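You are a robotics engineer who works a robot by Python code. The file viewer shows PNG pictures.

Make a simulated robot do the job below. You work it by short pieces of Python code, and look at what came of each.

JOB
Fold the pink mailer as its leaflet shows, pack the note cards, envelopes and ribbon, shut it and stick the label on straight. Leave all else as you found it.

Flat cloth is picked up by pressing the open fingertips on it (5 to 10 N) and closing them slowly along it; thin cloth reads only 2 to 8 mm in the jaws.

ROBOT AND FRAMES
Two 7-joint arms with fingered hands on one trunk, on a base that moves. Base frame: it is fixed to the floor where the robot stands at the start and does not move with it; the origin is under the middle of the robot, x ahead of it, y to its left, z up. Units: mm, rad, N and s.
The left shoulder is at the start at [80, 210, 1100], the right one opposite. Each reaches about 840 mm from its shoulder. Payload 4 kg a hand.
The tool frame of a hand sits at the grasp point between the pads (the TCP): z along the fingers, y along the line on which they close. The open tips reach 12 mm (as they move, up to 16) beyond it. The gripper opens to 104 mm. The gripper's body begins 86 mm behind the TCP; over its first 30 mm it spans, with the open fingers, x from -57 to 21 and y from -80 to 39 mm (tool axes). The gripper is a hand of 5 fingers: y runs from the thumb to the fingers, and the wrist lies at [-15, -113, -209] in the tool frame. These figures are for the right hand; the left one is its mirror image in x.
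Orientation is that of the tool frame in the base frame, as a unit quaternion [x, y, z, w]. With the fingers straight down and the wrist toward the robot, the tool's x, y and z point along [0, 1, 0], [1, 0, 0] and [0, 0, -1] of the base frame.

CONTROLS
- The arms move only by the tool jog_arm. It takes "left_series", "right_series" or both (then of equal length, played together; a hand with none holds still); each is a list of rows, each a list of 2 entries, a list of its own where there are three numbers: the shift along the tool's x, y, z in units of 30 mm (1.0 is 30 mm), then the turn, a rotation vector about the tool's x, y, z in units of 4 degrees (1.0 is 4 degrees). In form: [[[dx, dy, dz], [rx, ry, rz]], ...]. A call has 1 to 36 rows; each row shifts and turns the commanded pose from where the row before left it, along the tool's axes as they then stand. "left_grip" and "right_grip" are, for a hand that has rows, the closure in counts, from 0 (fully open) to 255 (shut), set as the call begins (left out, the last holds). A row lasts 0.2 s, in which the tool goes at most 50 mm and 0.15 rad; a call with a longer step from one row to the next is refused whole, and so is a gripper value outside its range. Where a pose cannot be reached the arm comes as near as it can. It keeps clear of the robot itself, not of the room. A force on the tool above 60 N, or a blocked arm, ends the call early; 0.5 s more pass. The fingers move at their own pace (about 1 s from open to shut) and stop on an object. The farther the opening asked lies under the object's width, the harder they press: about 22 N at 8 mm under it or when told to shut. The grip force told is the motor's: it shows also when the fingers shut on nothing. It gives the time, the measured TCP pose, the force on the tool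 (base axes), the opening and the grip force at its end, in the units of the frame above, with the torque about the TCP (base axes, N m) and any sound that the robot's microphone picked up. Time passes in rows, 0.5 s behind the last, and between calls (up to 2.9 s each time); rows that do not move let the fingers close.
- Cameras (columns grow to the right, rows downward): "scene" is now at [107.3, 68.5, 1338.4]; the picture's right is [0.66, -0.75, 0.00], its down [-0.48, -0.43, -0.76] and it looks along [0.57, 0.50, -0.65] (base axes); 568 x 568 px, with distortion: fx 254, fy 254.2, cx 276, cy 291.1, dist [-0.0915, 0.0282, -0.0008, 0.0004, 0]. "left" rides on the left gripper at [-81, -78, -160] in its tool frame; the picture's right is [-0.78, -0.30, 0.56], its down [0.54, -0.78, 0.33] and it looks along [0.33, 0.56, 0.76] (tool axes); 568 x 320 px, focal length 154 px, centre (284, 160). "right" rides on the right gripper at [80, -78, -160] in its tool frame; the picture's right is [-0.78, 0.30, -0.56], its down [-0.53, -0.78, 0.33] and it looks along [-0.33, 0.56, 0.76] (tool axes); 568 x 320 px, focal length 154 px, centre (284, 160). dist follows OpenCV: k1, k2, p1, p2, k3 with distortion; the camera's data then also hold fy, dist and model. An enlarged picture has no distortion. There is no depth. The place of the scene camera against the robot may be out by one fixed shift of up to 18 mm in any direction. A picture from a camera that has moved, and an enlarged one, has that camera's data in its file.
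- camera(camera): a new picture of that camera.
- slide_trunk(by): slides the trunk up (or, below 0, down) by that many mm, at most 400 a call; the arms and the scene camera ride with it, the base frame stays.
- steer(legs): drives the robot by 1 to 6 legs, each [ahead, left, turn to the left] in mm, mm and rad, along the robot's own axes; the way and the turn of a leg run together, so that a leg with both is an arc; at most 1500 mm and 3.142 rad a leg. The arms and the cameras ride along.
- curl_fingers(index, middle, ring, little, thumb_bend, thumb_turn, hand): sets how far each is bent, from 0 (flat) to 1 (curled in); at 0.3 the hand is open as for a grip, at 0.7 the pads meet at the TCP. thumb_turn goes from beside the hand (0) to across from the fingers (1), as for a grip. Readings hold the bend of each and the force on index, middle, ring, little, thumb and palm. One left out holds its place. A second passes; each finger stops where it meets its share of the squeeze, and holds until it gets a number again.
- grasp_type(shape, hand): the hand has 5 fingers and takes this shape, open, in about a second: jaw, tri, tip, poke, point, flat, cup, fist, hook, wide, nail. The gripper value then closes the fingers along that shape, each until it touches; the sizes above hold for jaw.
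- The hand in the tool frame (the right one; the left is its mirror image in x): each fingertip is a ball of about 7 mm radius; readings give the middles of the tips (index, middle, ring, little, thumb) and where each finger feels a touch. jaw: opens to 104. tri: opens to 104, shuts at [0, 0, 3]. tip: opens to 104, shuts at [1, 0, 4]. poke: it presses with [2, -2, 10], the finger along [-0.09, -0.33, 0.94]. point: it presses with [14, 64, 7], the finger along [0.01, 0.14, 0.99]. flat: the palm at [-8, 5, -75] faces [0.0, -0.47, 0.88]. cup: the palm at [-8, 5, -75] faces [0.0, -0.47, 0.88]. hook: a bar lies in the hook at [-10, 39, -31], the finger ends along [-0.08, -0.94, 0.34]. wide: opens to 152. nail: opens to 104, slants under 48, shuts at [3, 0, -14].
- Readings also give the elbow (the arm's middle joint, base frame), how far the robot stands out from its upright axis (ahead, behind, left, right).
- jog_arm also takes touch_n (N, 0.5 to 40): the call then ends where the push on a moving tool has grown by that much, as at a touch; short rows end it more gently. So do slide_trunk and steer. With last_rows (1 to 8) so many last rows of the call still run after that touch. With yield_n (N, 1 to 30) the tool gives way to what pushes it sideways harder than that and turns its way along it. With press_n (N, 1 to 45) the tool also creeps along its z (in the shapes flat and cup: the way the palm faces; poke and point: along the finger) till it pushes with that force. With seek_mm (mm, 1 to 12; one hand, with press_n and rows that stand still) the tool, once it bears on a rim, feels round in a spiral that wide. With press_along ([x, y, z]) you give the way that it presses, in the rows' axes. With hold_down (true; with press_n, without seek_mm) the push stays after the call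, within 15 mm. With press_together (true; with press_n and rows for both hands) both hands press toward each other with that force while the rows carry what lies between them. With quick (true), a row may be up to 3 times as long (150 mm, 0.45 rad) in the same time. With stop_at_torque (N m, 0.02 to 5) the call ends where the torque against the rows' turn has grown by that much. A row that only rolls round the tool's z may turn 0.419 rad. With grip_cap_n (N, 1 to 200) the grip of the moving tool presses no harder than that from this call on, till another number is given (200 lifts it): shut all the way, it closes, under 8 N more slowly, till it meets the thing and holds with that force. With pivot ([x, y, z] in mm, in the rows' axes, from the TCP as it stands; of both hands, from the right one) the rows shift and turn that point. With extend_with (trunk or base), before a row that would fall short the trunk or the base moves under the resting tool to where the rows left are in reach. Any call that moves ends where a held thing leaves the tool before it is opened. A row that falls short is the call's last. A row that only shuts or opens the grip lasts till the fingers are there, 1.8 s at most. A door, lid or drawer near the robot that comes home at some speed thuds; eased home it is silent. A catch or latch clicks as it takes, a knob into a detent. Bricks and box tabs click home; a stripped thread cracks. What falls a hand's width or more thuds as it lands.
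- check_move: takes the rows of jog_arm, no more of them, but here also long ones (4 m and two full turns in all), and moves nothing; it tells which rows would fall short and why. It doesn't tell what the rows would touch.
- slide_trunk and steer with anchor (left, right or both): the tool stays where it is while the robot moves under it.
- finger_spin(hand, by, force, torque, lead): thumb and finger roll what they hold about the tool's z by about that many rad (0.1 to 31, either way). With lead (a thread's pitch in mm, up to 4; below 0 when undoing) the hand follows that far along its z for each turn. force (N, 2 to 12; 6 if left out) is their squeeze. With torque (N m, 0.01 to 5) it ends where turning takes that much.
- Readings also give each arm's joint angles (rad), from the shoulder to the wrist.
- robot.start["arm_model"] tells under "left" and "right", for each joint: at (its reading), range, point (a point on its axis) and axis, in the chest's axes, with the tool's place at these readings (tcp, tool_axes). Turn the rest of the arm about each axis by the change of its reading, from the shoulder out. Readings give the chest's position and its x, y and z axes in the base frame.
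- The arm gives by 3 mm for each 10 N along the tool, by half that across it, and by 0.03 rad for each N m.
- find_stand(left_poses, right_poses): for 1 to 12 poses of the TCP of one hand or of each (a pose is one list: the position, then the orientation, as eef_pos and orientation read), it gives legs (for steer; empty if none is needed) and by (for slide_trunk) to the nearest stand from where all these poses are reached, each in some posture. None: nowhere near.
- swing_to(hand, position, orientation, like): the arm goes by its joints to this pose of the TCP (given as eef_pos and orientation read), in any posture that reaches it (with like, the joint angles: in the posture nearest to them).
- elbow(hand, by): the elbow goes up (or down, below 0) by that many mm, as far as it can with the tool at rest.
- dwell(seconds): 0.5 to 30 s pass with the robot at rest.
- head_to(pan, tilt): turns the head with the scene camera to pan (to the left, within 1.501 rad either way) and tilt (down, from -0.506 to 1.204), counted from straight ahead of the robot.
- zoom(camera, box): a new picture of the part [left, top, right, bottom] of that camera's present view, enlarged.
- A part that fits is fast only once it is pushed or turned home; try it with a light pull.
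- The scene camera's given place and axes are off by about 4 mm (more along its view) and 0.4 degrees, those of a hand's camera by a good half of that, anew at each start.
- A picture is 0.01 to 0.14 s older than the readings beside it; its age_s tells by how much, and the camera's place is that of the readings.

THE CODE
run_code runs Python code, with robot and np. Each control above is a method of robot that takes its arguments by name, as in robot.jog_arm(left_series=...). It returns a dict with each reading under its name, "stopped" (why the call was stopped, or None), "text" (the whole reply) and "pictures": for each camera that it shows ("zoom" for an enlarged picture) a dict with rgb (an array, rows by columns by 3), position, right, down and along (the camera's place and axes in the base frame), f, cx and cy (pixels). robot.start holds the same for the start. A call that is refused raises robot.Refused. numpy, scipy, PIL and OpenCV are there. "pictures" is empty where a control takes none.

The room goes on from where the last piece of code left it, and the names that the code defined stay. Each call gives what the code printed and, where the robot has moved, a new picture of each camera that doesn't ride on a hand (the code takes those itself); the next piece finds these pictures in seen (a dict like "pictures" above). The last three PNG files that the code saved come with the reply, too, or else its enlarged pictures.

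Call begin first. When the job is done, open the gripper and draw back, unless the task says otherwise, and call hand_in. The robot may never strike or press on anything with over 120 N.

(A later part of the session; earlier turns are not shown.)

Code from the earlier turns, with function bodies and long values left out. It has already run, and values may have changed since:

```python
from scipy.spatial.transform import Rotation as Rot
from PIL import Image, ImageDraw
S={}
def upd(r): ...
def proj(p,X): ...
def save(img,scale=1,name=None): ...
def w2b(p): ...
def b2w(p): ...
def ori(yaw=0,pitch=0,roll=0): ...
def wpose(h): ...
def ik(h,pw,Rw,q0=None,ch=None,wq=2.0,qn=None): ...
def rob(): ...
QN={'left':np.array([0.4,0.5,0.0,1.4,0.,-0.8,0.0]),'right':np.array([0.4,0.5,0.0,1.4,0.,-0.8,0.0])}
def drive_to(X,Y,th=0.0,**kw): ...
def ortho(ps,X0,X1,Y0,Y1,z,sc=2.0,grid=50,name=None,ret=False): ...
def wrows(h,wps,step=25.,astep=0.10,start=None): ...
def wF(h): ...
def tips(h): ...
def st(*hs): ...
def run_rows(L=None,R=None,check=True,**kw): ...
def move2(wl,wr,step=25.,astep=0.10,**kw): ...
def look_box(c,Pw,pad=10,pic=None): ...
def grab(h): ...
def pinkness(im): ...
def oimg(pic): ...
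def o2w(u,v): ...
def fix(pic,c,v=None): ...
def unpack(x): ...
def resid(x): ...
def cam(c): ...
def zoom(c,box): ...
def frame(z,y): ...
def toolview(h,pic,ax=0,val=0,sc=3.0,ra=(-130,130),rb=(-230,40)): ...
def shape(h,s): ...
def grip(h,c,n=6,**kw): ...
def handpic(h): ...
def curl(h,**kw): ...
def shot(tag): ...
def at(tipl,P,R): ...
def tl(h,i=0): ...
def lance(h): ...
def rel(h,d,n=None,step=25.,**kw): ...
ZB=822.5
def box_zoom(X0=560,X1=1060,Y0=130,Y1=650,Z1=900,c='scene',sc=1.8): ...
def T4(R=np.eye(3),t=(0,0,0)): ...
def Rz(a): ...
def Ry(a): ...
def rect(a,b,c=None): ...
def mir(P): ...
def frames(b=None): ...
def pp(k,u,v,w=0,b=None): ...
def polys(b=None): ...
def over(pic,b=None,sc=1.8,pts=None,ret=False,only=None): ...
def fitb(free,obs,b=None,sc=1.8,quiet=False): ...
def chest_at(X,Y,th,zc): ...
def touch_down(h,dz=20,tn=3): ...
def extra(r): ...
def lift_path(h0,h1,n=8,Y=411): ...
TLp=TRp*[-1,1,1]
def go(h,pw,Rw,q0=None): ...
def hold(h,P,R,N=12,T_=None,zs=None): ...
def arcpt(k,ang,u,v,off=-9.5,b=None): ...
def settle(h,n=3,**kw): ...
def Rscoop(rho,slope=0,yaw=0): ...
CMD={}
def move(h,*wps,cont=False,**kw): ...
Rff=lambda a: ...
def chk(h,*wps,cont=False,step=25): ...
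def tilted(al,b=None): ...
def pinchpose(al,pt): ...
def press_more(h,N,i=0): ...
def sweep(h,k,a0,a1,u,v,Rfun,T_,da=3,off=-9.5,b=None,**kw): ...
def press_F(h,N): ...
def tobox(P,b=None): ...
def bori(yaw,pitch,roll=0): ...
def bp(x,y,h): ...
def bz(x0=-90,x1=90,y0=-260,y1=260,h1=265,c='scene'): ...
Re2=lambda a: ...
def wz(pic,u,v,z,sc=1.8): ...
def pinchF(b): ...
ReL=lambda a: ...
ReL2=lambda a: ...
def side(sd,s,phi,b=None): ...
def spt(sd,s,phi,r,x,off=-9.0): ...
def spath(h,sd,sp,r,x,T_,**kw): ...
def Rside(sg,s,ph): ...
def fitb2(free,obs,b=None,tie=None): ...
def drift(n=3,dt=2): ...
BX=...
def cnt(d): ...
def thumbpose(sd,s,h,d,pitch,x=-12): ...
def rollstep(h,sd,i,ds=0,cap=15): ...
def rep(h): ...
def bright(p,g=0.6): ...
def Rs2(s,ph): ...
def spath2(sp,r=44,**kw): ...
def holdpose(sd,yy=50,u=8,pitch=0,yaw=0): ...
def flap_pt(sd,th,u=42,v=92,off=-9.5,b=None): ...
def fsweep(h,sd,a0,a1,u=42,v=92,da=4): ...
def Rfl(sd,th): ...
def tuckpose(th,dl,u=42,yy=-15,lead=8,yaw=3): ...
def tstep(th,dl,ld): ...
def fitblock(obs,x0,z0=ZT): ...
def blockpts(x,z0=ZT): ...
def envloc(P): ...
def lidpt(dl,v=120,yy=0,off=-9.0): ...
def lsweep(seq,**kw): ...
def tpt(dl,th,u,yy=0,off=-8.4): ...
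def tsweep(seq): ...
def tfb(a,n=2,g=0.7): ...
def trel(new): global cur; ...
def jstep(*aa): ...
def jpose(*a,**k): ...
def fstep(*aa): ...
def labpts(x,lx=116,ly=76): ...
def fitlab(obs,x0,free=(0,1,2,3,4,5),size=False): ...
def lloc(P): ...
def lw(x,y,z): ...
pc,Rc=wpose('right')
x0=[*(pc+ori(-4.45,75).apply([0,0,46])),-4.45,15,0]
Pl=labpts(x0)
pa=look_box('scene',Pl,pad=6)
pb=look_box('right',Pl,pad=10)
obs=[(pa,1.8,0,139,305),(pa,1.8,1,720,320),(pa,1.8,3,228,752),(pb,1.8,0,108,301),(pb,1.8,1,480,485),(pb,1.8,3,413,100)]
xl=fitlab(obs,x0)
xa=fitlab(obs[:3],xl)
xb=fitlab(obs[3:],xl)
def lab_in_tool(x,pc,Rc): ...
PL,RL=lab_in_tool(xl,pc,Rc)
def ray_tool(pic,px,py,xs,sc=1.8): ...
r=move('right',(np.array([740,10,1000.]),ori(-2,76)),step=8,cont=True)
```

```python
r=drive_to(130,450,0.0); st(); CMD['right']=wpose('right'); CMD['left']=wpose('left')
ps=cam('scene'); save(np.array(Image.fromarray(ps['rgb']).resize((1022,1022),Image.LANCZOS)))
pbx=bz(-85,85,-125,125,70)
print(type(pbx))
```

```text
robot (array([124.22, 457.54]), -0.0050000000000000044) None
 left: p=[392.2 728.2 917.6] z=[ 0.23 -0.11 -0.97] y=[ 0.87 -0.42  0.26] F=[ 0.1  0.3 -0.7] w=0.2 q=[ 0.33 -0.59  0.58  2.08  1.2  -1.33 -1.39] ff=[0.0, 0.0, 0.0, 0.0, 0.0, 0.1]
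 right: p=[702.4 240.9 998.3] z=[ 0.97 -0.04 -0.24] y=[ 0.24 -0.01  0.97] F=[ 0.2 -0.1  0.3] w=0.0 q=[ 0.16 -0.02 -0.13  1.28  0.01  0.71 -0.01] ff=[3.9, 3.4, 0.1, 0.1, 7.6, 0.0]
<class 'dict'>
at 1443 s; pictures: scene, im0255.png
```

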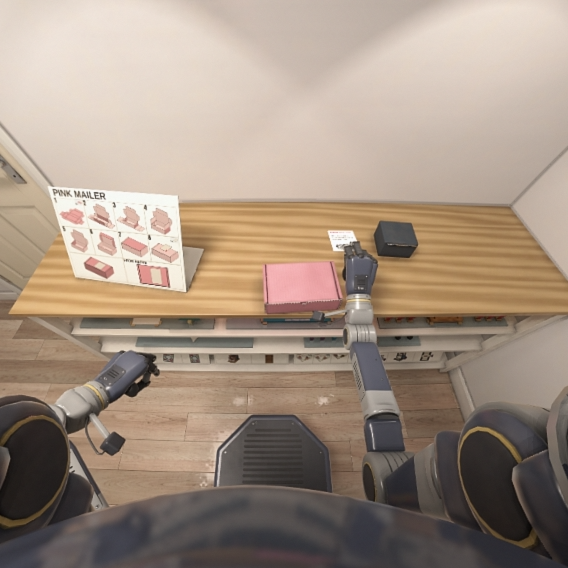

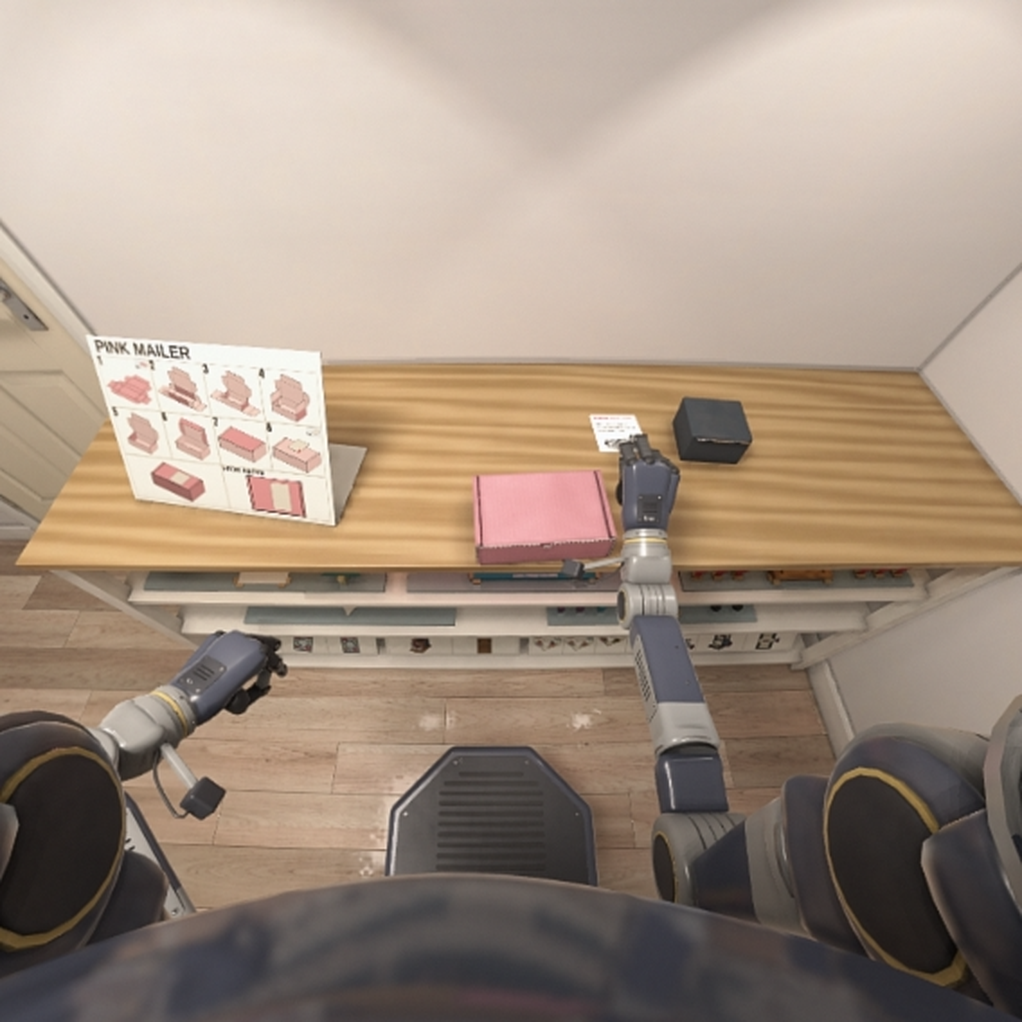

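```python
over(pbx,only=['front','lid'])
pl1=zoom('scene',[118,228,190,296]); save(np.array(Image.fromarray(pl1['rgb']).resize((1022,int(pl1['rgb'].shape[0]*1.8)),Image.LANCZOS)))
save(np.array(Image.fromarray(pbx['rgb']).resize((1022,int(pbx['rgb'].shape[0]*1.8)),Image.LANCZOS)))
print(BX)
for n_,P in[('fL',pp('front',63,-110.5)),('fR',pp('front',63,110.5)),('bL',pp('front',0,-110.5)),('bR',pp('front',0,110.5))]:
    print(n_,tobox(P).round(1),((proj(pbx,w2b(P))+.5)*1.8).round(0))
print({k:[tobox(p).round(1).tolist() for p in v] for k,v in polys(None).items() if k in('lid','back','front')})
```

```text
{'x': np.float64(677.2256558584305), 'y': np.float64(361.91480337890226), 'z': 822.5, 'yaw': np.float64(3.1287880020729117), 'pitch': 0.0, 'roll': 0.0, 'front': np.float64(88.2127272356588), 'back': np.float64(88.85873215570996), 'lid': 91, 'tuck': 90, 'dL': 90, 'dR': 94, 'bL': 90, 'bR': 90, 'fR': 90, 'fL': 90, 'sL': 90, 'sR': 90, 'tL': 90, 'tR': 90, 'iL': 90, 'iR': 90}
fL [-74.3 110.5  63. ] [[102. 705.]]
fR [ -74.3 -110.5   63. ] [[933. 660.]]
bL [-72.3 110.5   0. ] [[110. 809.]]
bR [ -72.3 -110.5    0. ] [[883. 766.]]
{'front': [[-72.3, 110.5, 0.0], [-74.3, 110.5, 63.0], [-74.3, 11.0, 63.0], [-74.0, 5.0, 53.0], [-74.0, -5.0, 53.0], [-74.3, -11.0, 63.0], [-74.3, -110.5, 63.0], [-72.3, -110.5, 0.0]], 'back': [[72.3, -110.5, 0.0], [73.6, -110.5, 63.5], [73.6, 110.5, 63.5], [72.3, 110.5, 0.0]], 'lid': [[73.6, -103.0, 63.5], [-66.4, -103.0, 63.8], [-66.4, 103.0, 63.8], [73.6, 103.0, 63.5]]}
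at 1443 s; pictures: im0256.png, im0257.png, im0258.png
```

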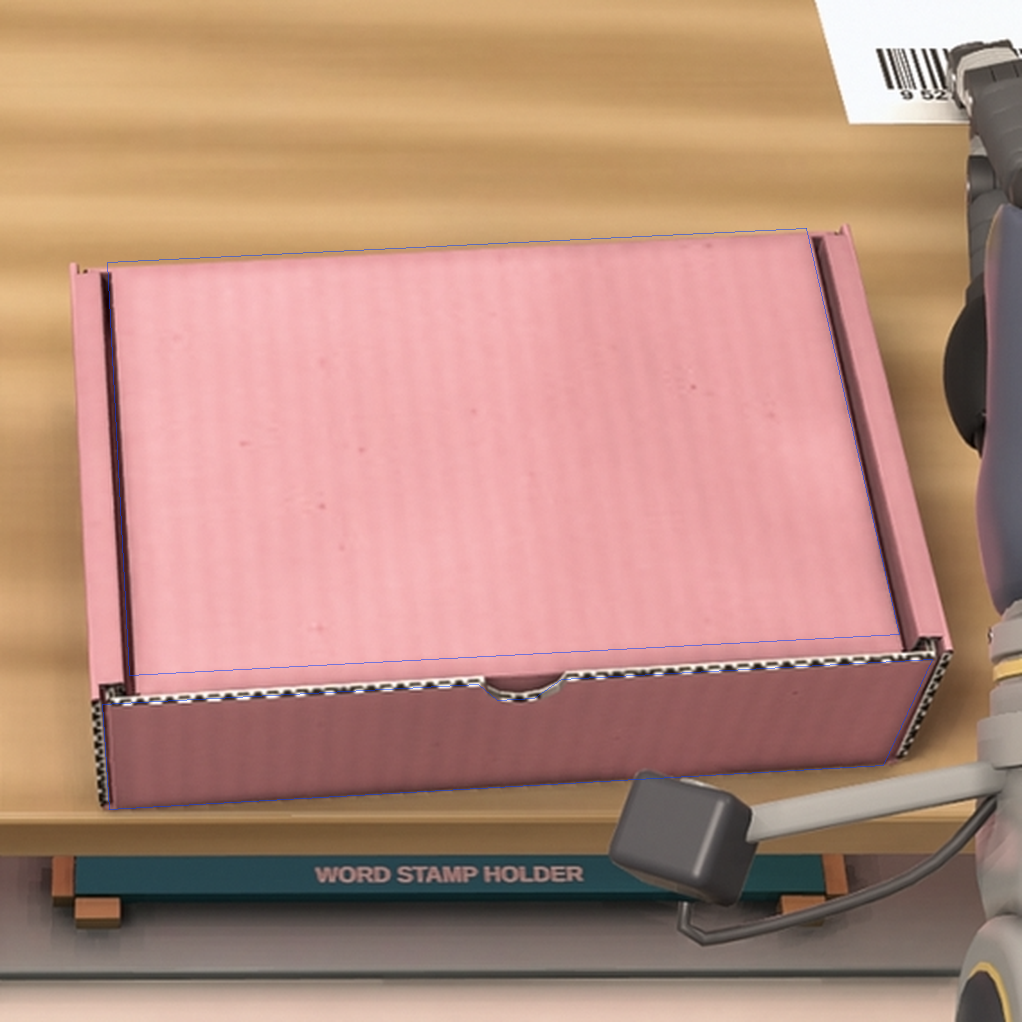

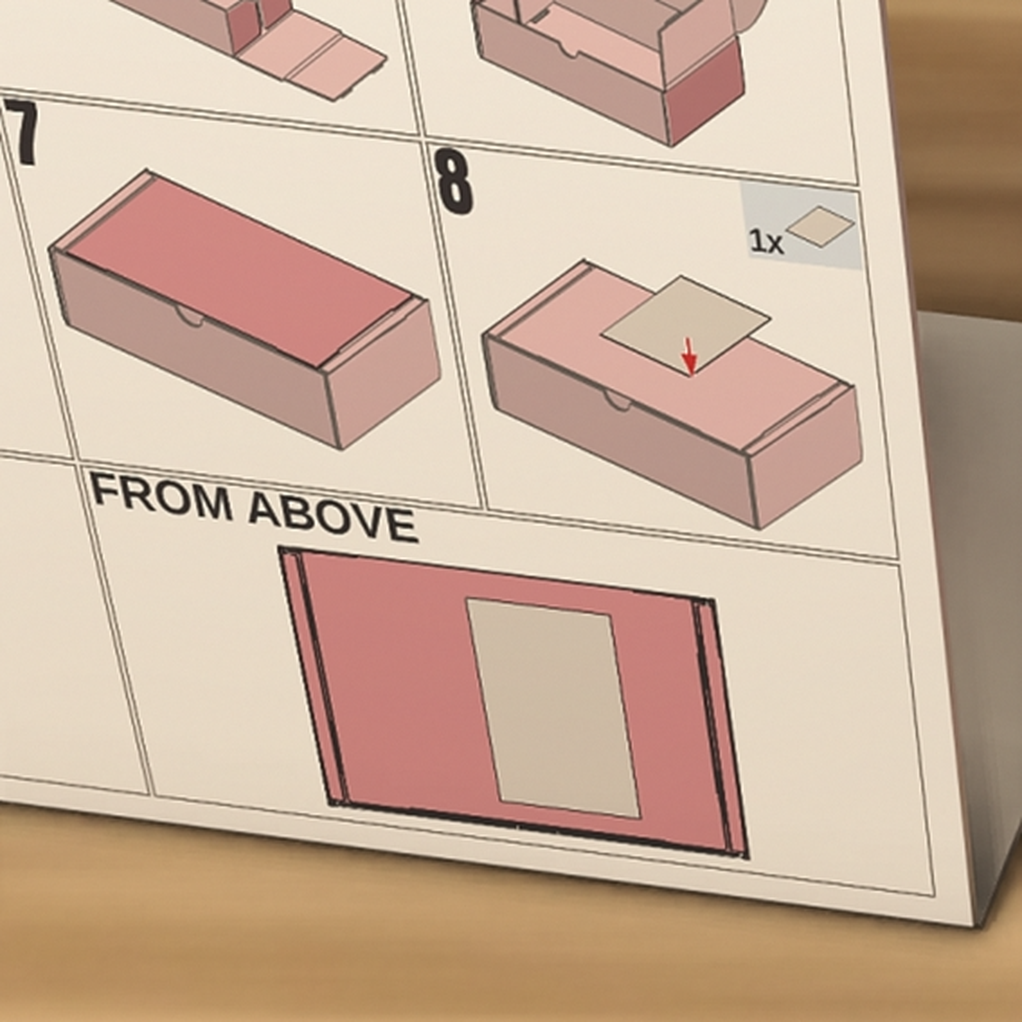

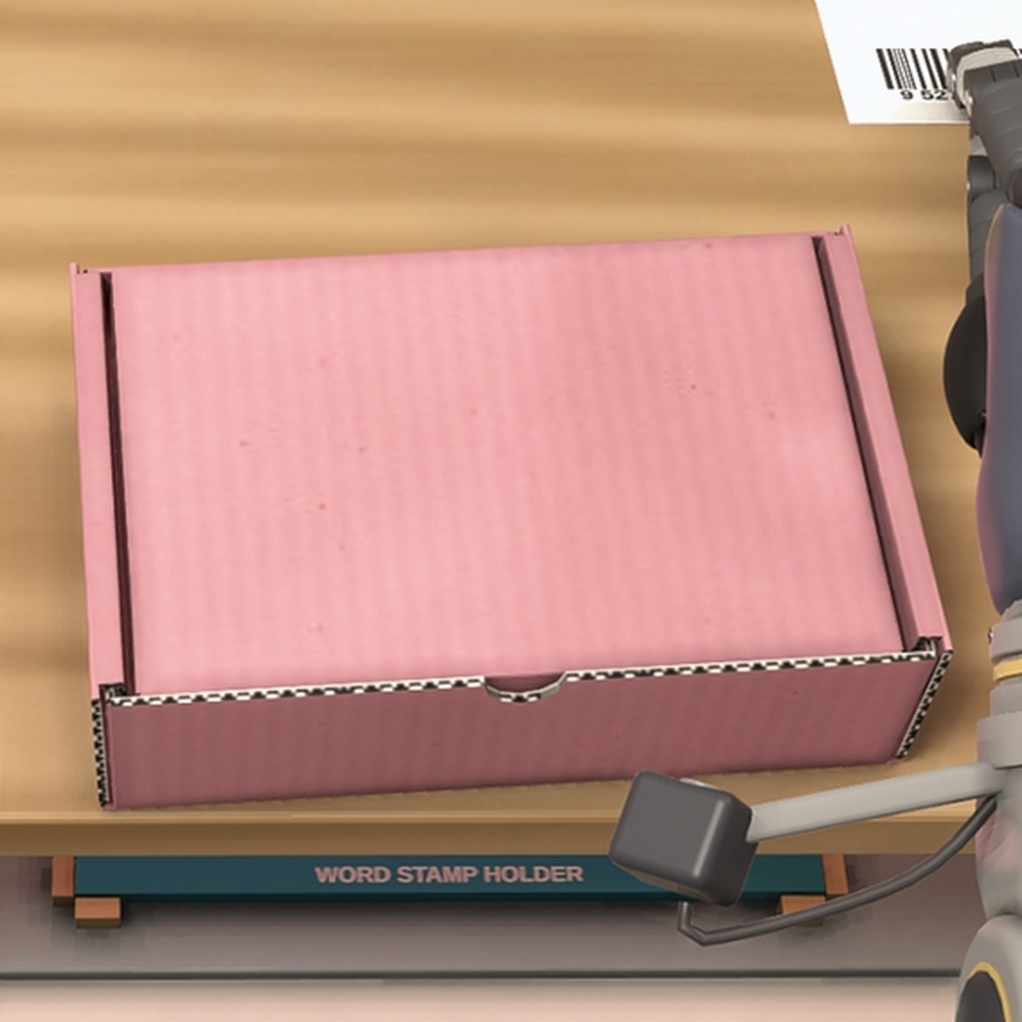

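```python
BX.update(fitb2(['x','y','yaw'],[(pbx,1.8,'front',63,-110.5,108,703),(pbx,1.8,'front',63,110.5,936,657),(pbx,1.8,'front',0,-110.5,113,807),(pbx,1.8,'front',0,110.5,888,763)]))
def tool_for_label(xfar,y,hfar,tilt,dyaw=0,roll=0):
    Rl=Rot.from_euler('ZYX',[BX['yaw']+dyaw,tilt,roll],degrees=True)
    c=bp(xfar,y,hfar)-Rl.apply([58,0,0])
    Rt=Rl*RL.inv(); return c-Rt.apply(PL),Rt
def label_now():
    p,R=wpose('right'); return np.r_[p+R.apply(PL),(R*RL).as_euler('ZYX',degrees=True)]
T=tool_for_label(58,-20,64+30,16); print(T[0],T[1].apply([0,0,1]))
r=move('right',(np.array([T[0][0],T[0][1],1000.]),T[1]),T,step=8,cont=False); print(r['stopped']); st('right')
RLp=ori(-50,19)
r=move('left',(np.array([450,590,990.]),ori(-35,17)),at(TLp,bp(48,110,140),RLp),step=20); print(r['stopped']); st('left')
ps=cam('scene'); save(np.array(Image.fromarray(ps['rgb']).resize((1022,1022),Image.LANCZOS)))
pa=bz(-85,85,-125,125,110); over(pa,only=['front','lid'],pts=labpts(label_now()))
pb=look_box('right',np.array([bp(a,b_,h) for a in(-75,75) for b_ in(-110,60) for h in(50,130)]),pad=4); over(pb,only=['front','lid'],pts=labpts(label_now()))
```

```text
{'x': 677.9, 'y': 360.8, 'yaw': 3.2} res [0.8 0.9 1.  1.1]
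[637.68 337.14 944.61] [ 0.97  0.04 -0.25]
None
 right: p=[638.9 337.7 945.8] z=[ 0.97  0.05 -0.25] y=[ 0.25 -0.01  0.97] F=[ 0.7  0.7 -0.6] w=0.0 q=[ 0.08 -0.13 -0.34  1.19  0.23  0.93 -0.24] ff=[4.0, 3.5, 0.1, 0.0, 7.4, 0.0]
None
 left: p=[719.  475.8 966. ] z=[ 0.21 -0.25 -0.95] y=[ 0.61 -0.73  0.33] F=[-0.1 -0.6 -0.4] w=0.2 q=[ 0.    0.48 -0.15  1.33  0.74 -1.07 -0.82] ff=[0.0, 0.0, 0.0, 0.0, 0.0, 0.1]
at 1454 s; pictures: scene, im0259.png, im0260.png, im0261.png
```

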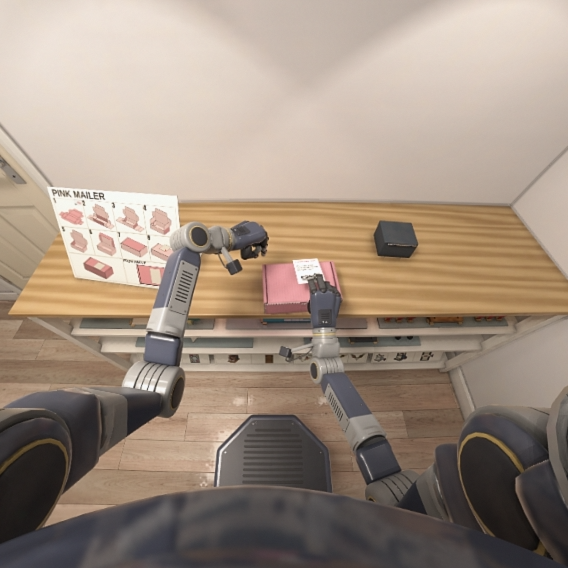

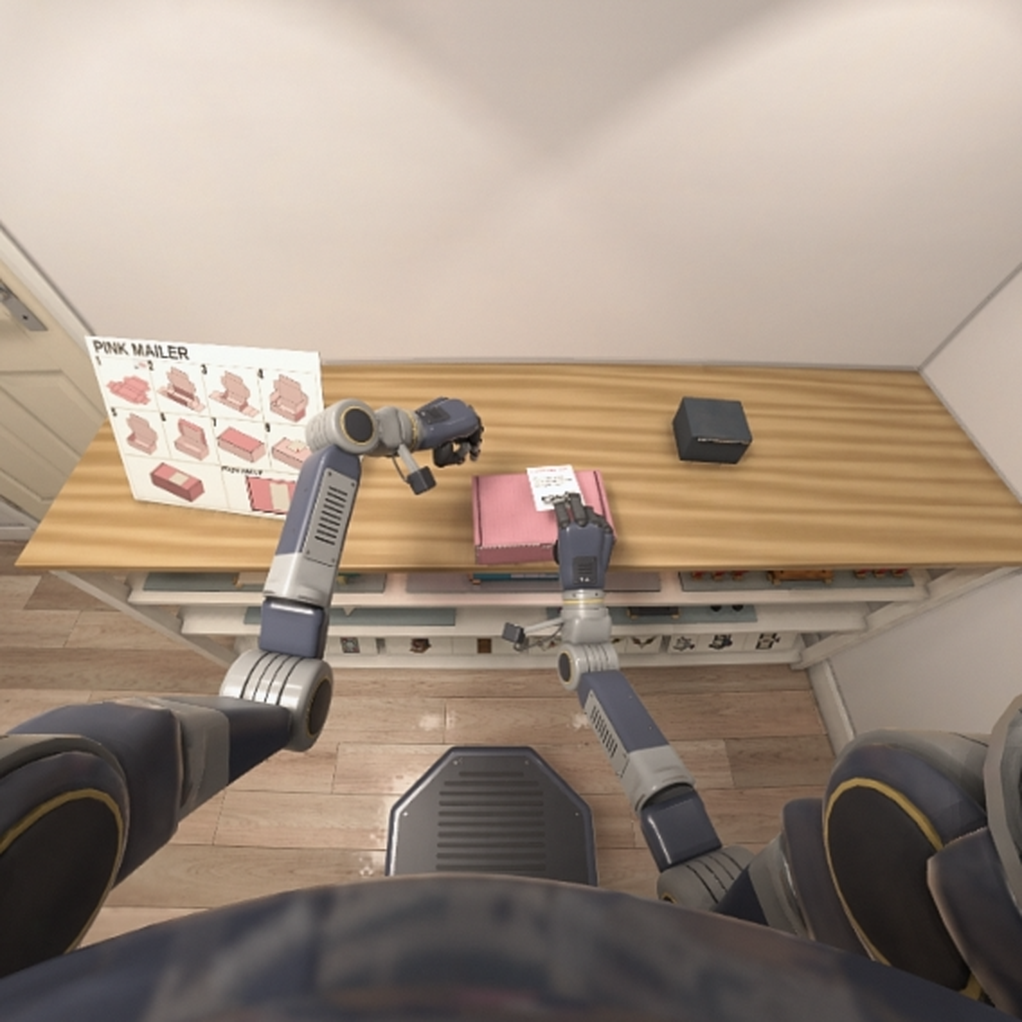

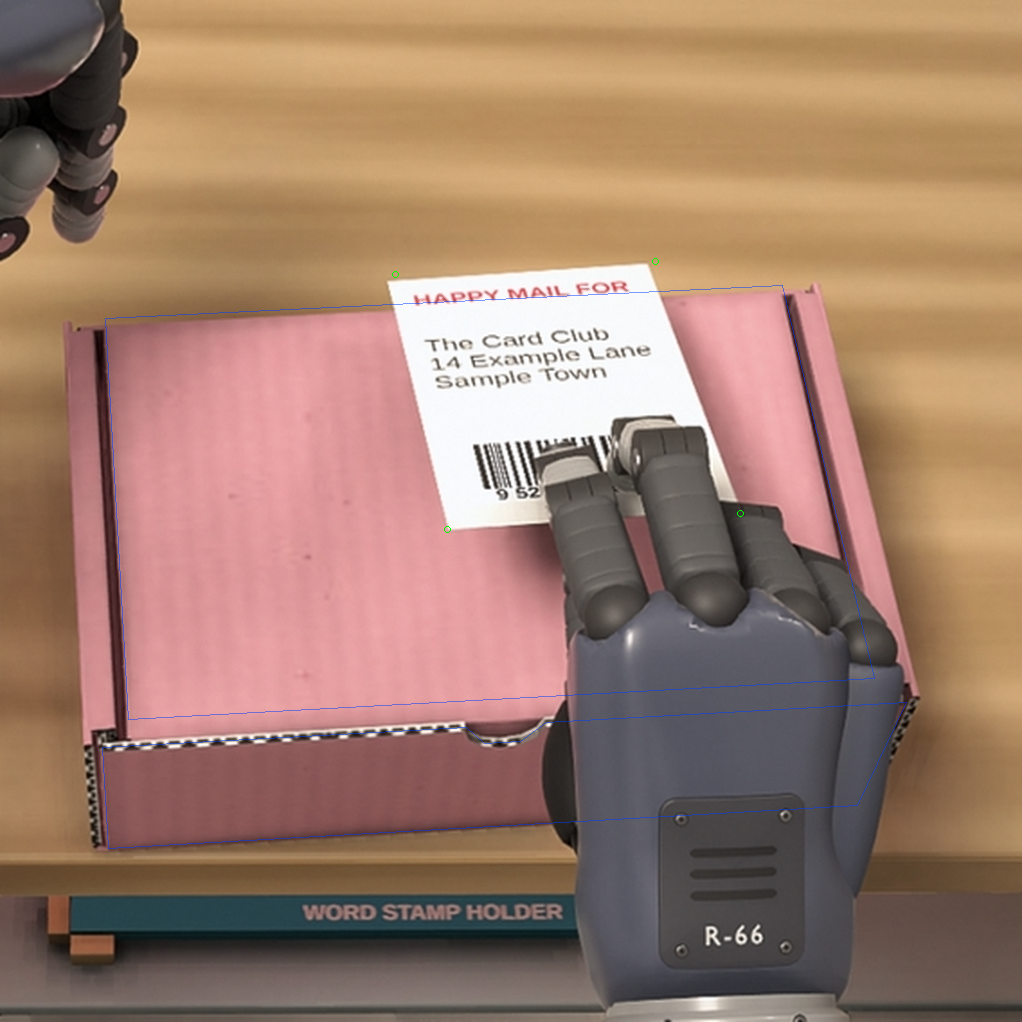

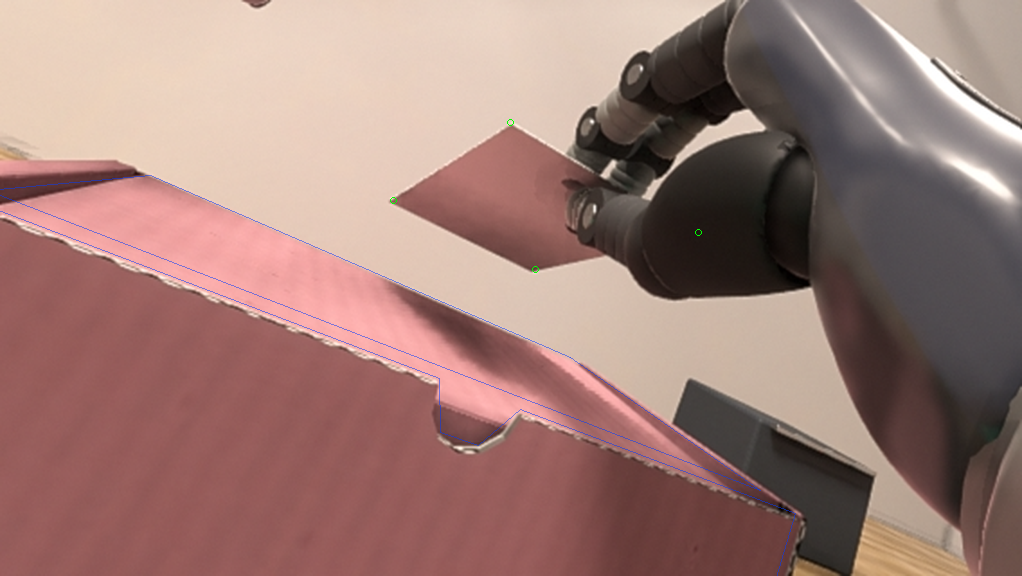

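```python
def inbox(x):
    P=labpts(x); print('corners',[tobox(p).round(1).tolist() for p in P],'dyaw',round(x[3]-BX['yaw'],2),'tilt',x[4].round(1),'roll',x[5].round(1))
pc,Rc=wpose('right')
obs=[(pa,1.8,0,387,281),(pa,1.8,1,650,263),(pa,1.8,3,448,530),(pb,1.8,0,388,201),(pb,1.8,1,534,271),(pb,1.8,3,512,123)]
xl=fitlab(obs,label_now()); inbox(xl); inbox(label_now())
xa=fitlab(obs[:3],xl); inbox(xa); xb=fitlab(obs[3:],xl); inbox(xb)
PL,RL=lab_in_tool(xl,pc,Rc)
T=tool_for_label(58,-20,64+8,16); print(T[0],T[1].apply([0,0,1]))
r=move('right',T,step=3,cont=True,touch_n=2); print(r['stopped']); st('right')
r=move('left',at(TLp,bp(48,40,105),RLp),step=10,cont=True); print(r['stopped']); st('left')
def three():
    global pa,pb,pl_
    Pn=labpts(label_now())
    pa=bz(-85,85,-125,125,90); over(pa,only=['front','lid'],pts=Pn)
    pb=look_box('right',np.array([bp(a,b_,h) for a in(-75,75) for b_ in(-70,30) for h in(55,105)]),pad=4); over(pb,only=['front','lid'],pts=Pn)
    pl_=look_box('left',np.array([bp(a,b_,h) for a in(-80,80) for b_ in(-115,30) for h in(55,95)]),pad=4); over(pl_,only=['front','lid'],pts=Pn)
three()
```

```text
[682.73 342.4  932.79   4.2   16.92  -0.36] [] res 3.0
corners [[58.5, 20.3, 93.2], [60.0, -55.7, 93.6], [-51.0, -57.6, 127.4], [-52.4, 18.4, 126.9]] dyaw 0.99 tilt 16.9 roll -0.4
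corners [[59.5, 18.5, 94.7], [59.6, -57.5, 94.7], [-51.9, -57.5, 126.8], [-51.9, 18.5, 126.8]] dyaw 0.03 tilt 16.1 roll -0.0
[675.7  343.85 942.33   4.41  17.74  -0.16] [] res 0.0
corners [[51.2, 22.4, 102.1], [52.9, -53.6, 102.3], [-57.6, -55.9, 137.6], [-59.2, 20.1, 137.4]] dyaw 1.2 tilt 17.7 roll -0.2
[675.51 343.53 931.91   4.    15.95  -0.32] [] res 0.0
corners [[51.8, 21.7, 93.3], [53.0, -54.3, 93.7], [-58.6, -55.9, 125.6], [-59.7, 20.1, 125.1]] dyaw 0.8 tilt 16.0 roll -0.3
[637.53 336.99 922.39] [ 0.97  0.03 -0.24]
None
 right: p=[639.1 336.7 922.7] z=[ 0.97  0.03 -0.24] y=[ 0.24 -0.02  0.97] F=[-0.5  0.4 -0.2] w=0.0 q=[ 0.07 -0.09 -0.37  1.05  0.28  1.04 -0.26] ff=[4.1, 3.5, 0.0, 0.1, 7.6, 0.0]
None
 left: p=[723.6 406.1 931.7] z=[ 0.21 -0.25 -0.95] y=[ 0.61 -0.73  0.33] F=[-0.8 -0.3 -0.1] w=0.2 q=[-0.14  0.52 -0.19  1.17  0.69 -0.87 -0.74] ff=[0.1, 0.0, 0.0, 0.0, 0.0, 0.0]
at 1458 s; pictures: scene, im0262.png, im0263.png, im0264.png
```

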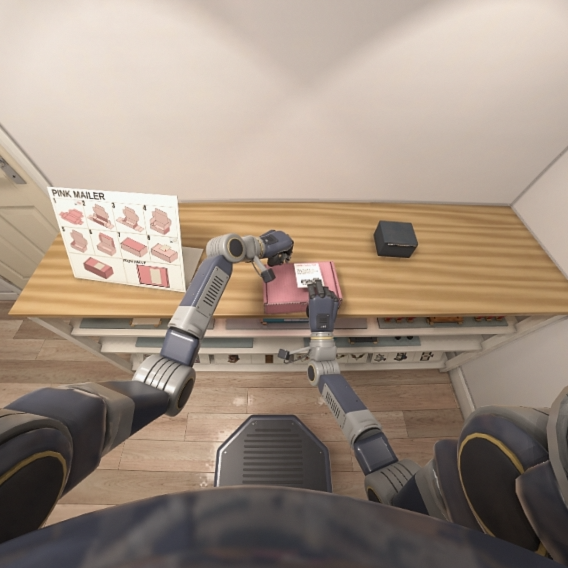

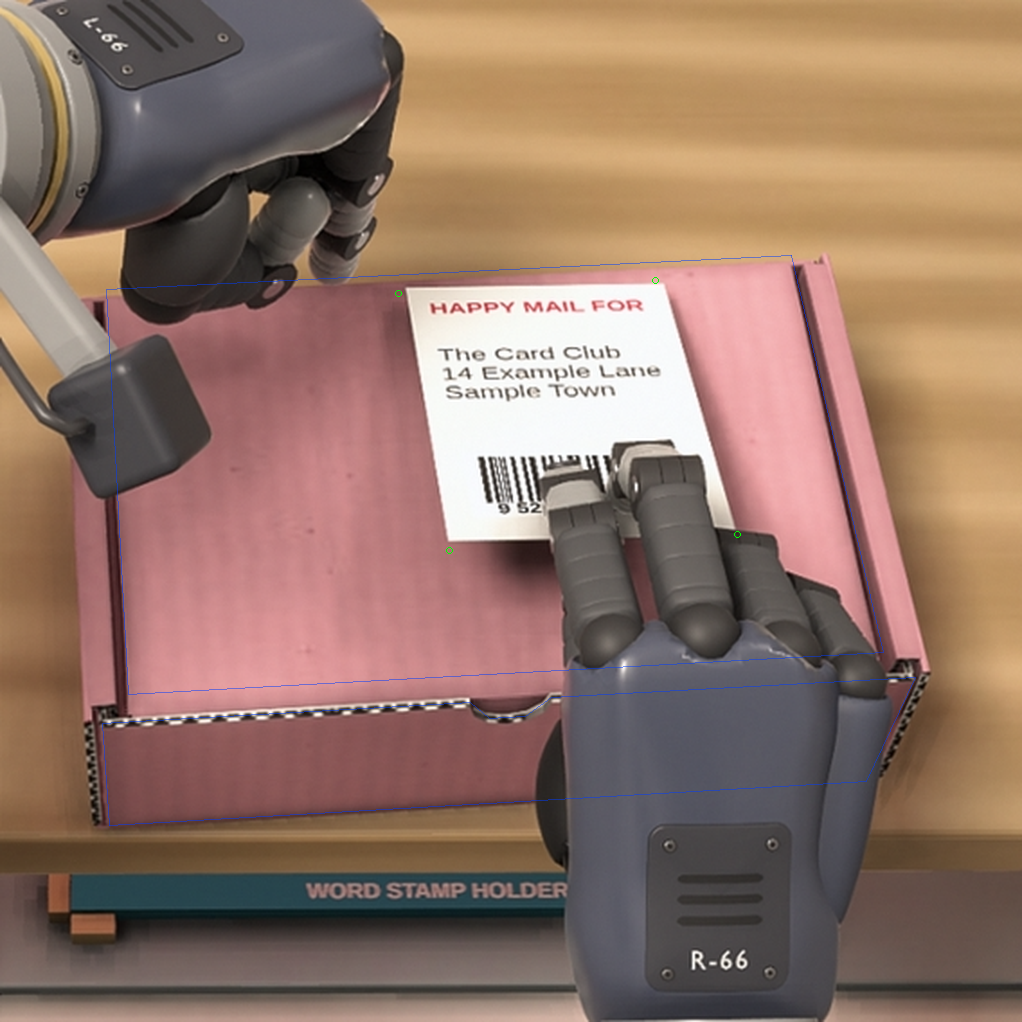

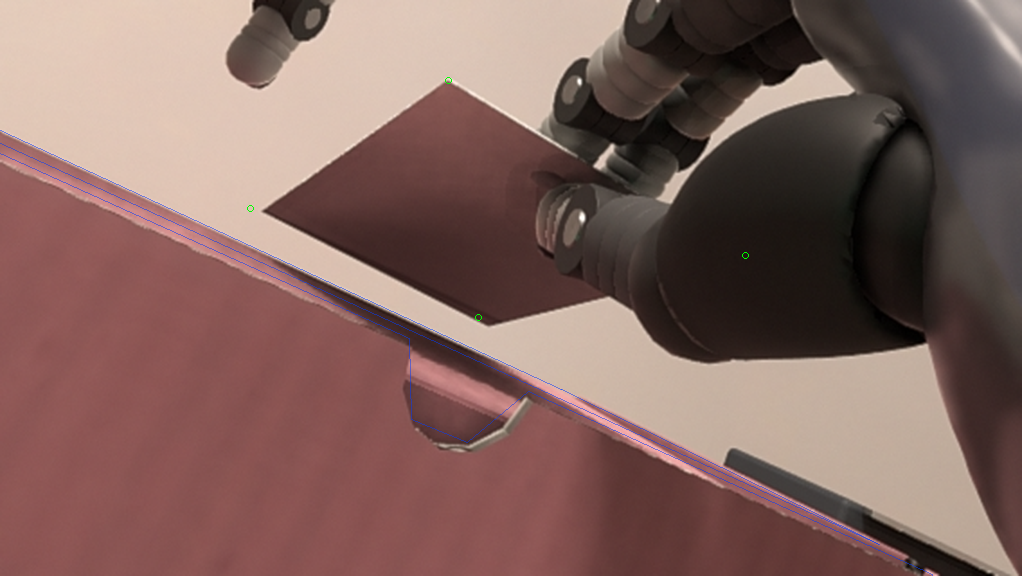

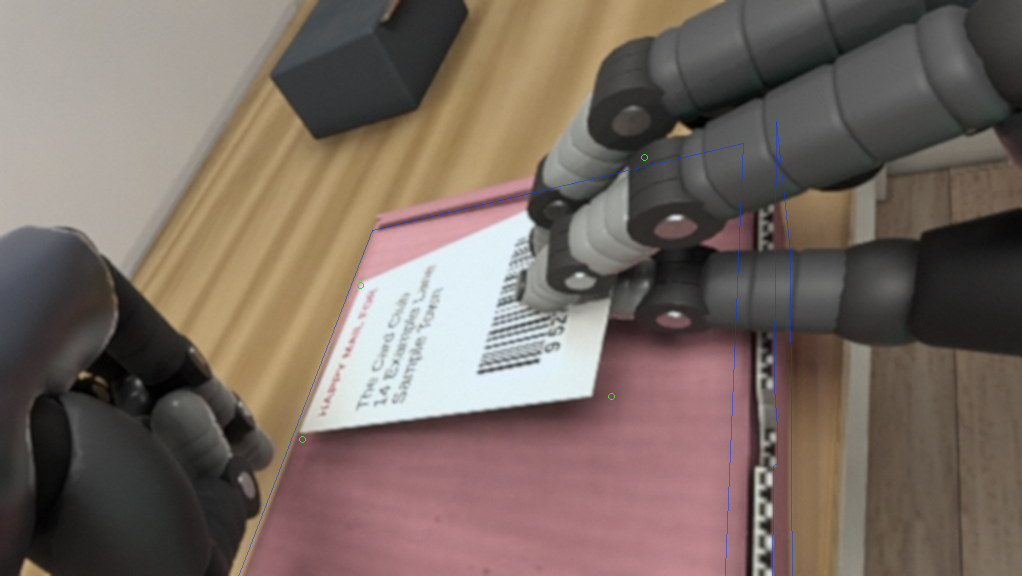

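```python
pc,Rc=wpose('right')
obs=[(pa,1.8,0,406,287),(pa,1.8,1,667,283),(pa,1.8,3,448,541),(pb,1.8,0,262,211),(pb,1.8,1,490,326),(pb,1.8,3,450,80),(pl_,1.8,0,299,433),(pl_,1.8,1,359,281),(pl_,1.8,3,592,397)]
xl=fitlab(obs,label_now()); inbox(xl); inbox(label_now())
for k in range(3): inbox(fitlab(obs[3*k:3*k+3],xl))
import cv2
boxR=[int(v) for v in np.r_[(lambda uv:(uv.min(0)-8,uv.max(0)+8))(proj(cam('right'),w2b(labpts(xl))))].ravel()]
ims=[]
for k in range(3):
    p=zoom('right',boxR); ims.append(p['rgb']); upd(robot.dwell(seconds=1.0))
    print(S['right_finger forces'],[ (Rc.inv().apply(t-pc)).round(1) for t in np.array(tips('right'))[[0,1,4]]])
save(np.vstack(ims))
```

```text
[684.55 338.8  911.03   1.68  16.43   0.86] [] res 4.3
corners [[62.2, 14.2, 72.7], [59.8, -61.8, 71.6], [-51.4, -58.8, 104.4], [-49.1, 17.2, 105.5]] dyaw -1.53 tilt 16.4 roll 0.9
corners [[59.4, 17.6, 72.4], [59.5, -58.4, 72.3], [-51.9, -58.6, 104.6], [-52.0, 17.4, 104.7]] dyaw 0.1 tilt 16.1 roll 0.1
[676.34 340.59 921.37   1.78  17.21   1.04] [] res 0.0
corners [[53.8, 16.5, 82.4], [51.5, -59.4, 81.0], [-59.3, -56.7, 115.4], [-57.0, 19.3, 116.7]] dyaw -1.43 tilt 17.2 roll 1.0
[679.85 339.23 910.52   1.79  15.73   1.21] [] res 0.0
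corners [[57.7, 15.0, 73.1], [55.4, -61.0, 71.5], [-56.3, -58.2, 103.0], [-53.9, 17.7, 104.5]] dyaw -1.42 tilt 15.7 roll 1.2
[685.63 339.32 911.22   1.69  16.57  -0.58] [] res 0.0
corners [[63.0, 14.7, 71.8], [61.2, -61.3, 72.6], [-50.0, -58.4, 105.6], [-48.2, 17.6, 104.9]] dyaw -1.51 tilt 16.6 roll -0.6
[3.9, 3.7, 0.0, 0.1, 7.5, 0.0] [array([7.9, 5.7, 3.7]), array([-8.9,  5.6,  2.9]), array([ 0. , -5.1,  2.6])]
[3.9, 3.7, 0.0, 0.0, 7.7, 0.1] [array([7.9, 5.7, 3.7]), array([-8.9,  5.6,  2.9]), array([ 0. , -5.1,  2.6])]
[3.8, 3.7, 0.0, 0.0, 7.5, 0.0] [array([7.6, 5.3, 2.2]), array([-8.9,  5.6,  2.9]), array([ 0. , -5.1,  2.6])]
at 1461 s; pictures: scene, im0265.png
```

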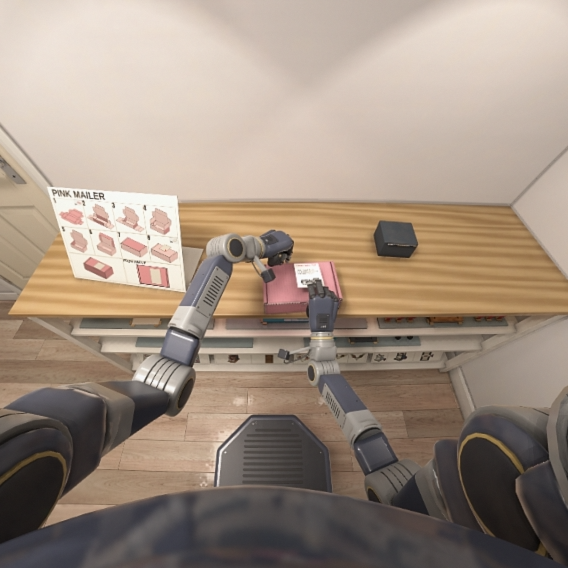

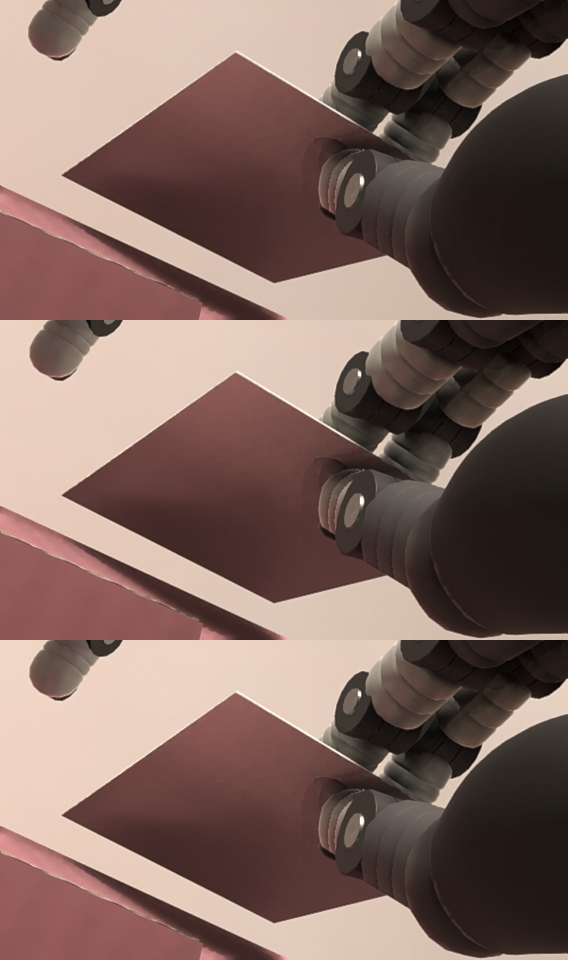

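```python
PL,RL=lab_in_tool(xl,pc,Rc)
off=wpose('right')[0]-CMD['right'][0]; print(off)
T=tool_for_label(57.5,-20,64+4,16); print(T[0],T[1].apply([0,0,1]))
r=move('right',T,step=2,cont=True); print(r['stopped']); st('right')
three()
```

```text
[ 1.52 -0.37  0.61]
[635.37 337.36 918.14] [ 0.97  0.06 -0.23]
None
 right: p=[638.8 337.1 919. ] z=[ 0.97  0.06 -0.24] y=[ 0.24 -0.    0.97] F=[ 0.1 -0.   0.8] w=0.0 q=[ 0.07 -0.09 -0.35  1.03  0.21  1.05 -0.21] ff=[3.8, 3.7, 0.0, 0.0, 7.5, 0.0]
at 1462 s; pictures: scene, im0266.png, im0267.png, im0268.png
```

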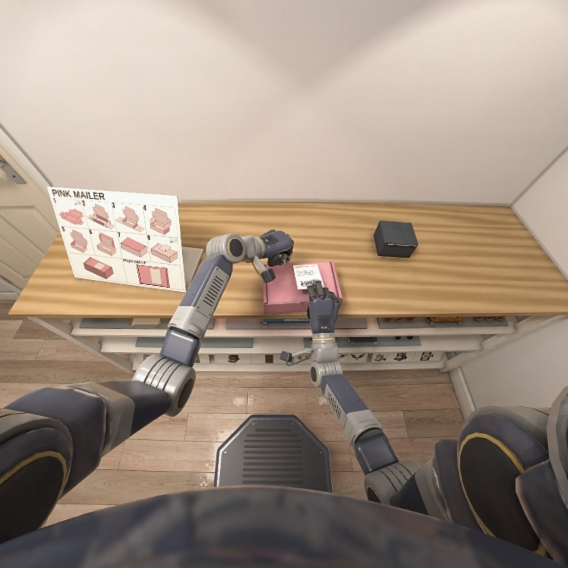

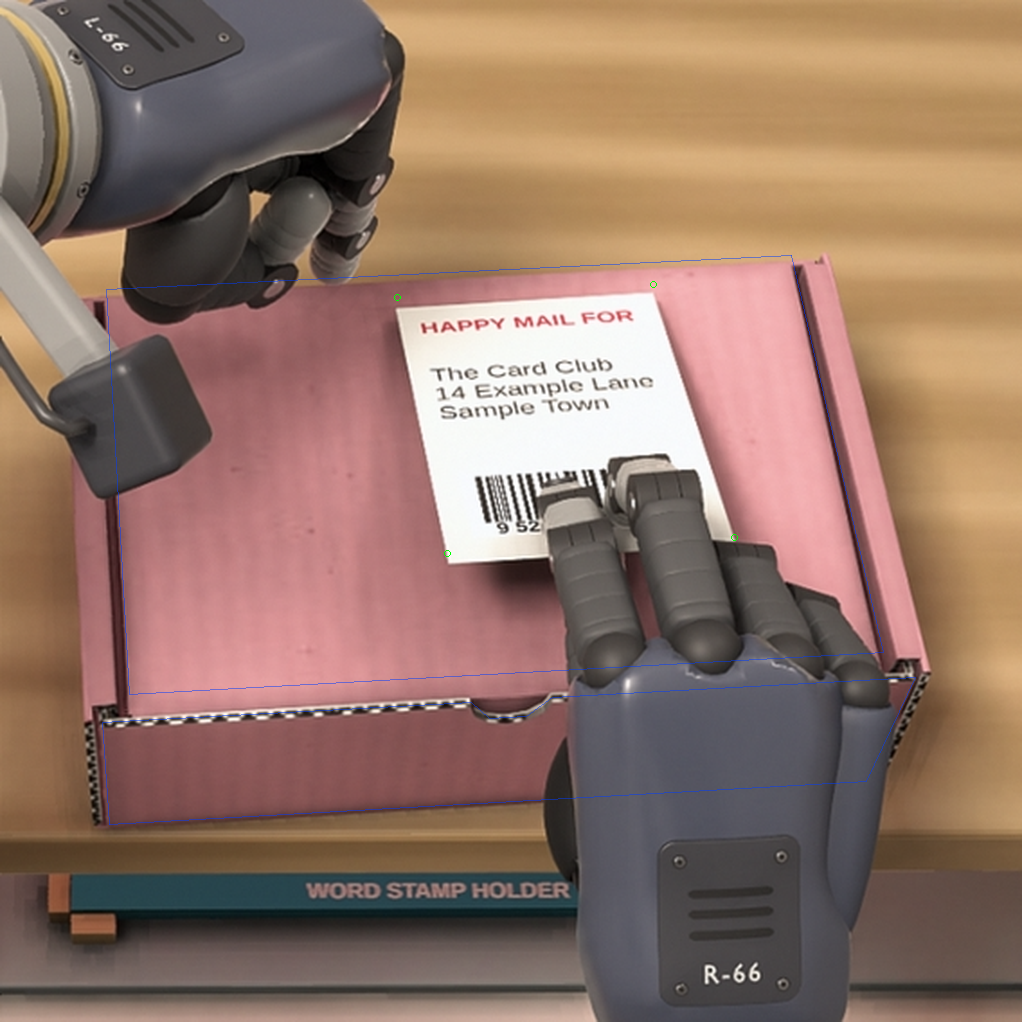

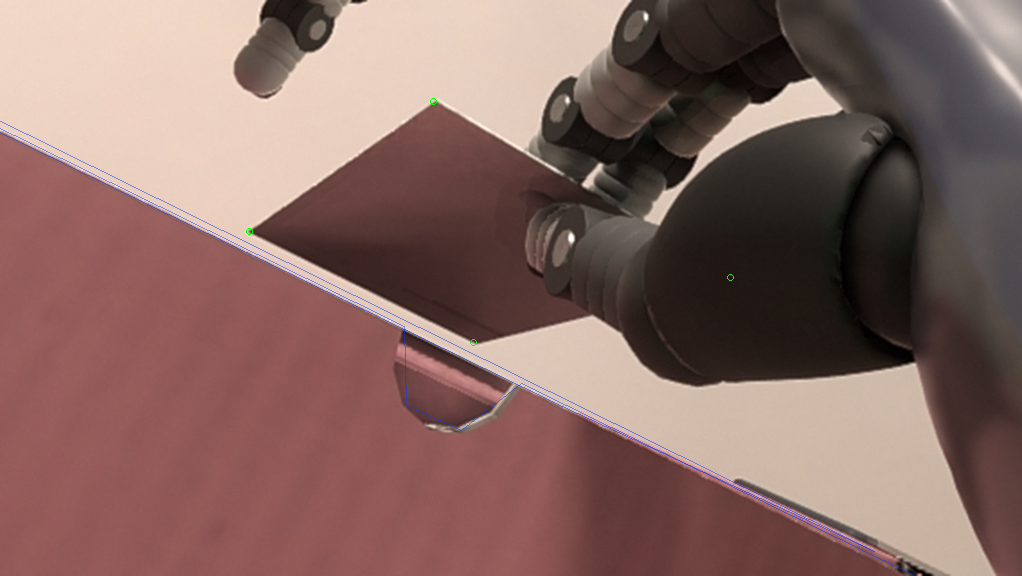

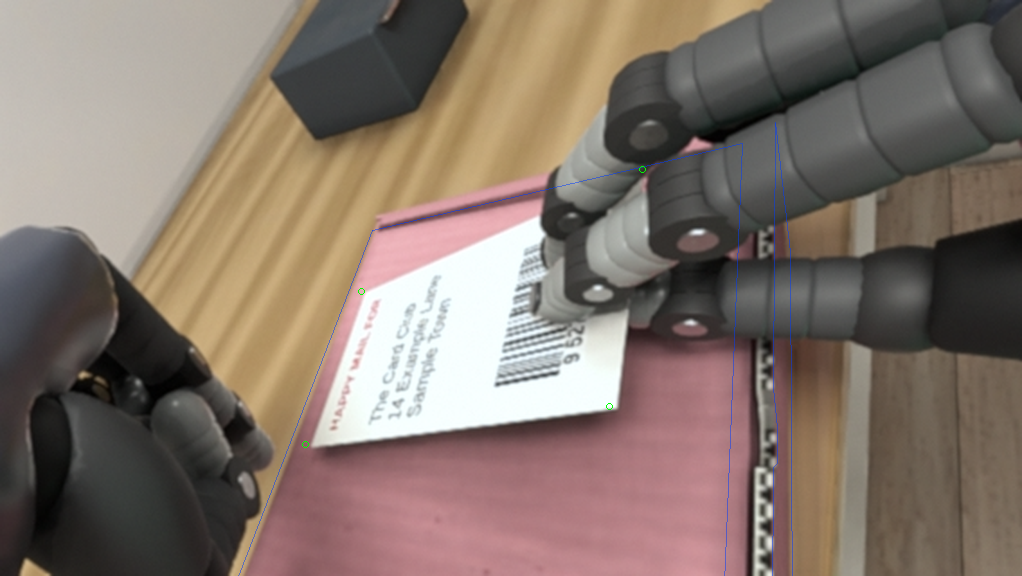

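```python
pc,Rc=wpose('right')
obs=[(pa,1.8,0,396,308),(pa,1.8,1,654,293),(pa,1.8,3,448,563),(pb,1.8,0,249,232),(pb,1.8,1,475,344),(pb,1.8,3,434,101),(pl_,1.8,0,312,447),(pl_,1.8,1,364,292),(pl_,1.8,3,618,408)]
xl=fitlab(obs,label_now()); inbox(xl); inbox(label_now())
for k in range(3): inbox(fitlab(obs[3*k:3*k+3],xl))
def onplane(pic,px,py,h,sc=1.8):
    d=pic['along']+pic['right']*((px/sc-.5-pic['cx'])/pic['f'])+pic['down']*((py/sc-.5-pic['cy'])/pic['f'])
    o=b2w(pic['position']); d=b2w(pic['position']+d)-o; t=(ZB+h-o[2])/d[2]; return tobox(o+t*d).round(1)
print('scene far corners',onplane(pa,396,308,68),onplane(pa,654,293,68))
print('scene lid back',onplane(pa,112,300,64),onplane(pa,790,263,64),'front wall top',onplane(pa,108,721,63),onplane(pa,912,677,63))
print('left far corners',onplane(pl_,312,447,68),onplane(pl_,364,292,68),'lid back',onplane(pl_,245,575,64),onplane(pl_,376,232,64),'front',onplane(pl_,764,560,63),onplane(pl_,764,240,63))
```

```text
[682.   340.91 906.97   3.2   16.38  -0.5 ] [] res 2.6
corners [[58.5, 17.9, 67.8], [58.7, -58.1, 68.4], [-52.6, -58.1, 101.1], [-52.8, 17.9, 100.5]] dyaw -0.01 tilt 16.4 roll -0.5
corners [[60.8, 17.5, 68.7], [60.9, -58.5, 68.8], [-50.6, -58.4, 100.9], [-50.6, 17.6, 100.8]] dyaw -0.01 tilt 16.1 roll -0.1
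[677.51 341.49 912.35   3.37  16.91  -0.38] [] res 0.0
corners [[53.8, 18.9, 72.7], [54.2, -57.1, 73.2], [-56.8, -57.4, 107.0], [-57.2, 18.6, 106.5]] dyaw 0.16 tilt 16.9 roll -0.4
[682.21 340.97 906.96   3.11  15.95  -0.05] [] res 0.0
corners [[59.0, 17.9, 68.5], [58.9, -58.1, 68.6], [-52.7, -57.9, 100.4], [-52.6, 18.1, 100.4]] dyaw -0.09 tilt 15.9 roll -0.0
[683.23 340.21 906.22   3.41  16.6   -1.63] [] res 0.0
corners [[59.3, 17.4, 66.1], [60.2, -58.6, 68.2], [-51.0, -59.0, 101.3], [-51.9, 17.0, 99.2]] dyaw 0.21 tilt 16.6 roll -1.6
scene far corners [57.6 18.2 68. ] [ 58.4 -58.5  68. ]
scene lid back [ 69.1 101.5  64. ] [  70.3 -102.    64. ] front wall top [-73.7 109.   63. ] [ -74.  -109.5   63. ]
left far corners [57.6 18.2 68. ] [ 60.3 -58.8  68. ] lid back [70.4 70.2 64. ] [  70.3 -101.    64. ] front [-72.8  33.7  63. ] [-71.9 -60.8  63. ]
at 1462 s; pictures: none, as the robot has not moved
```

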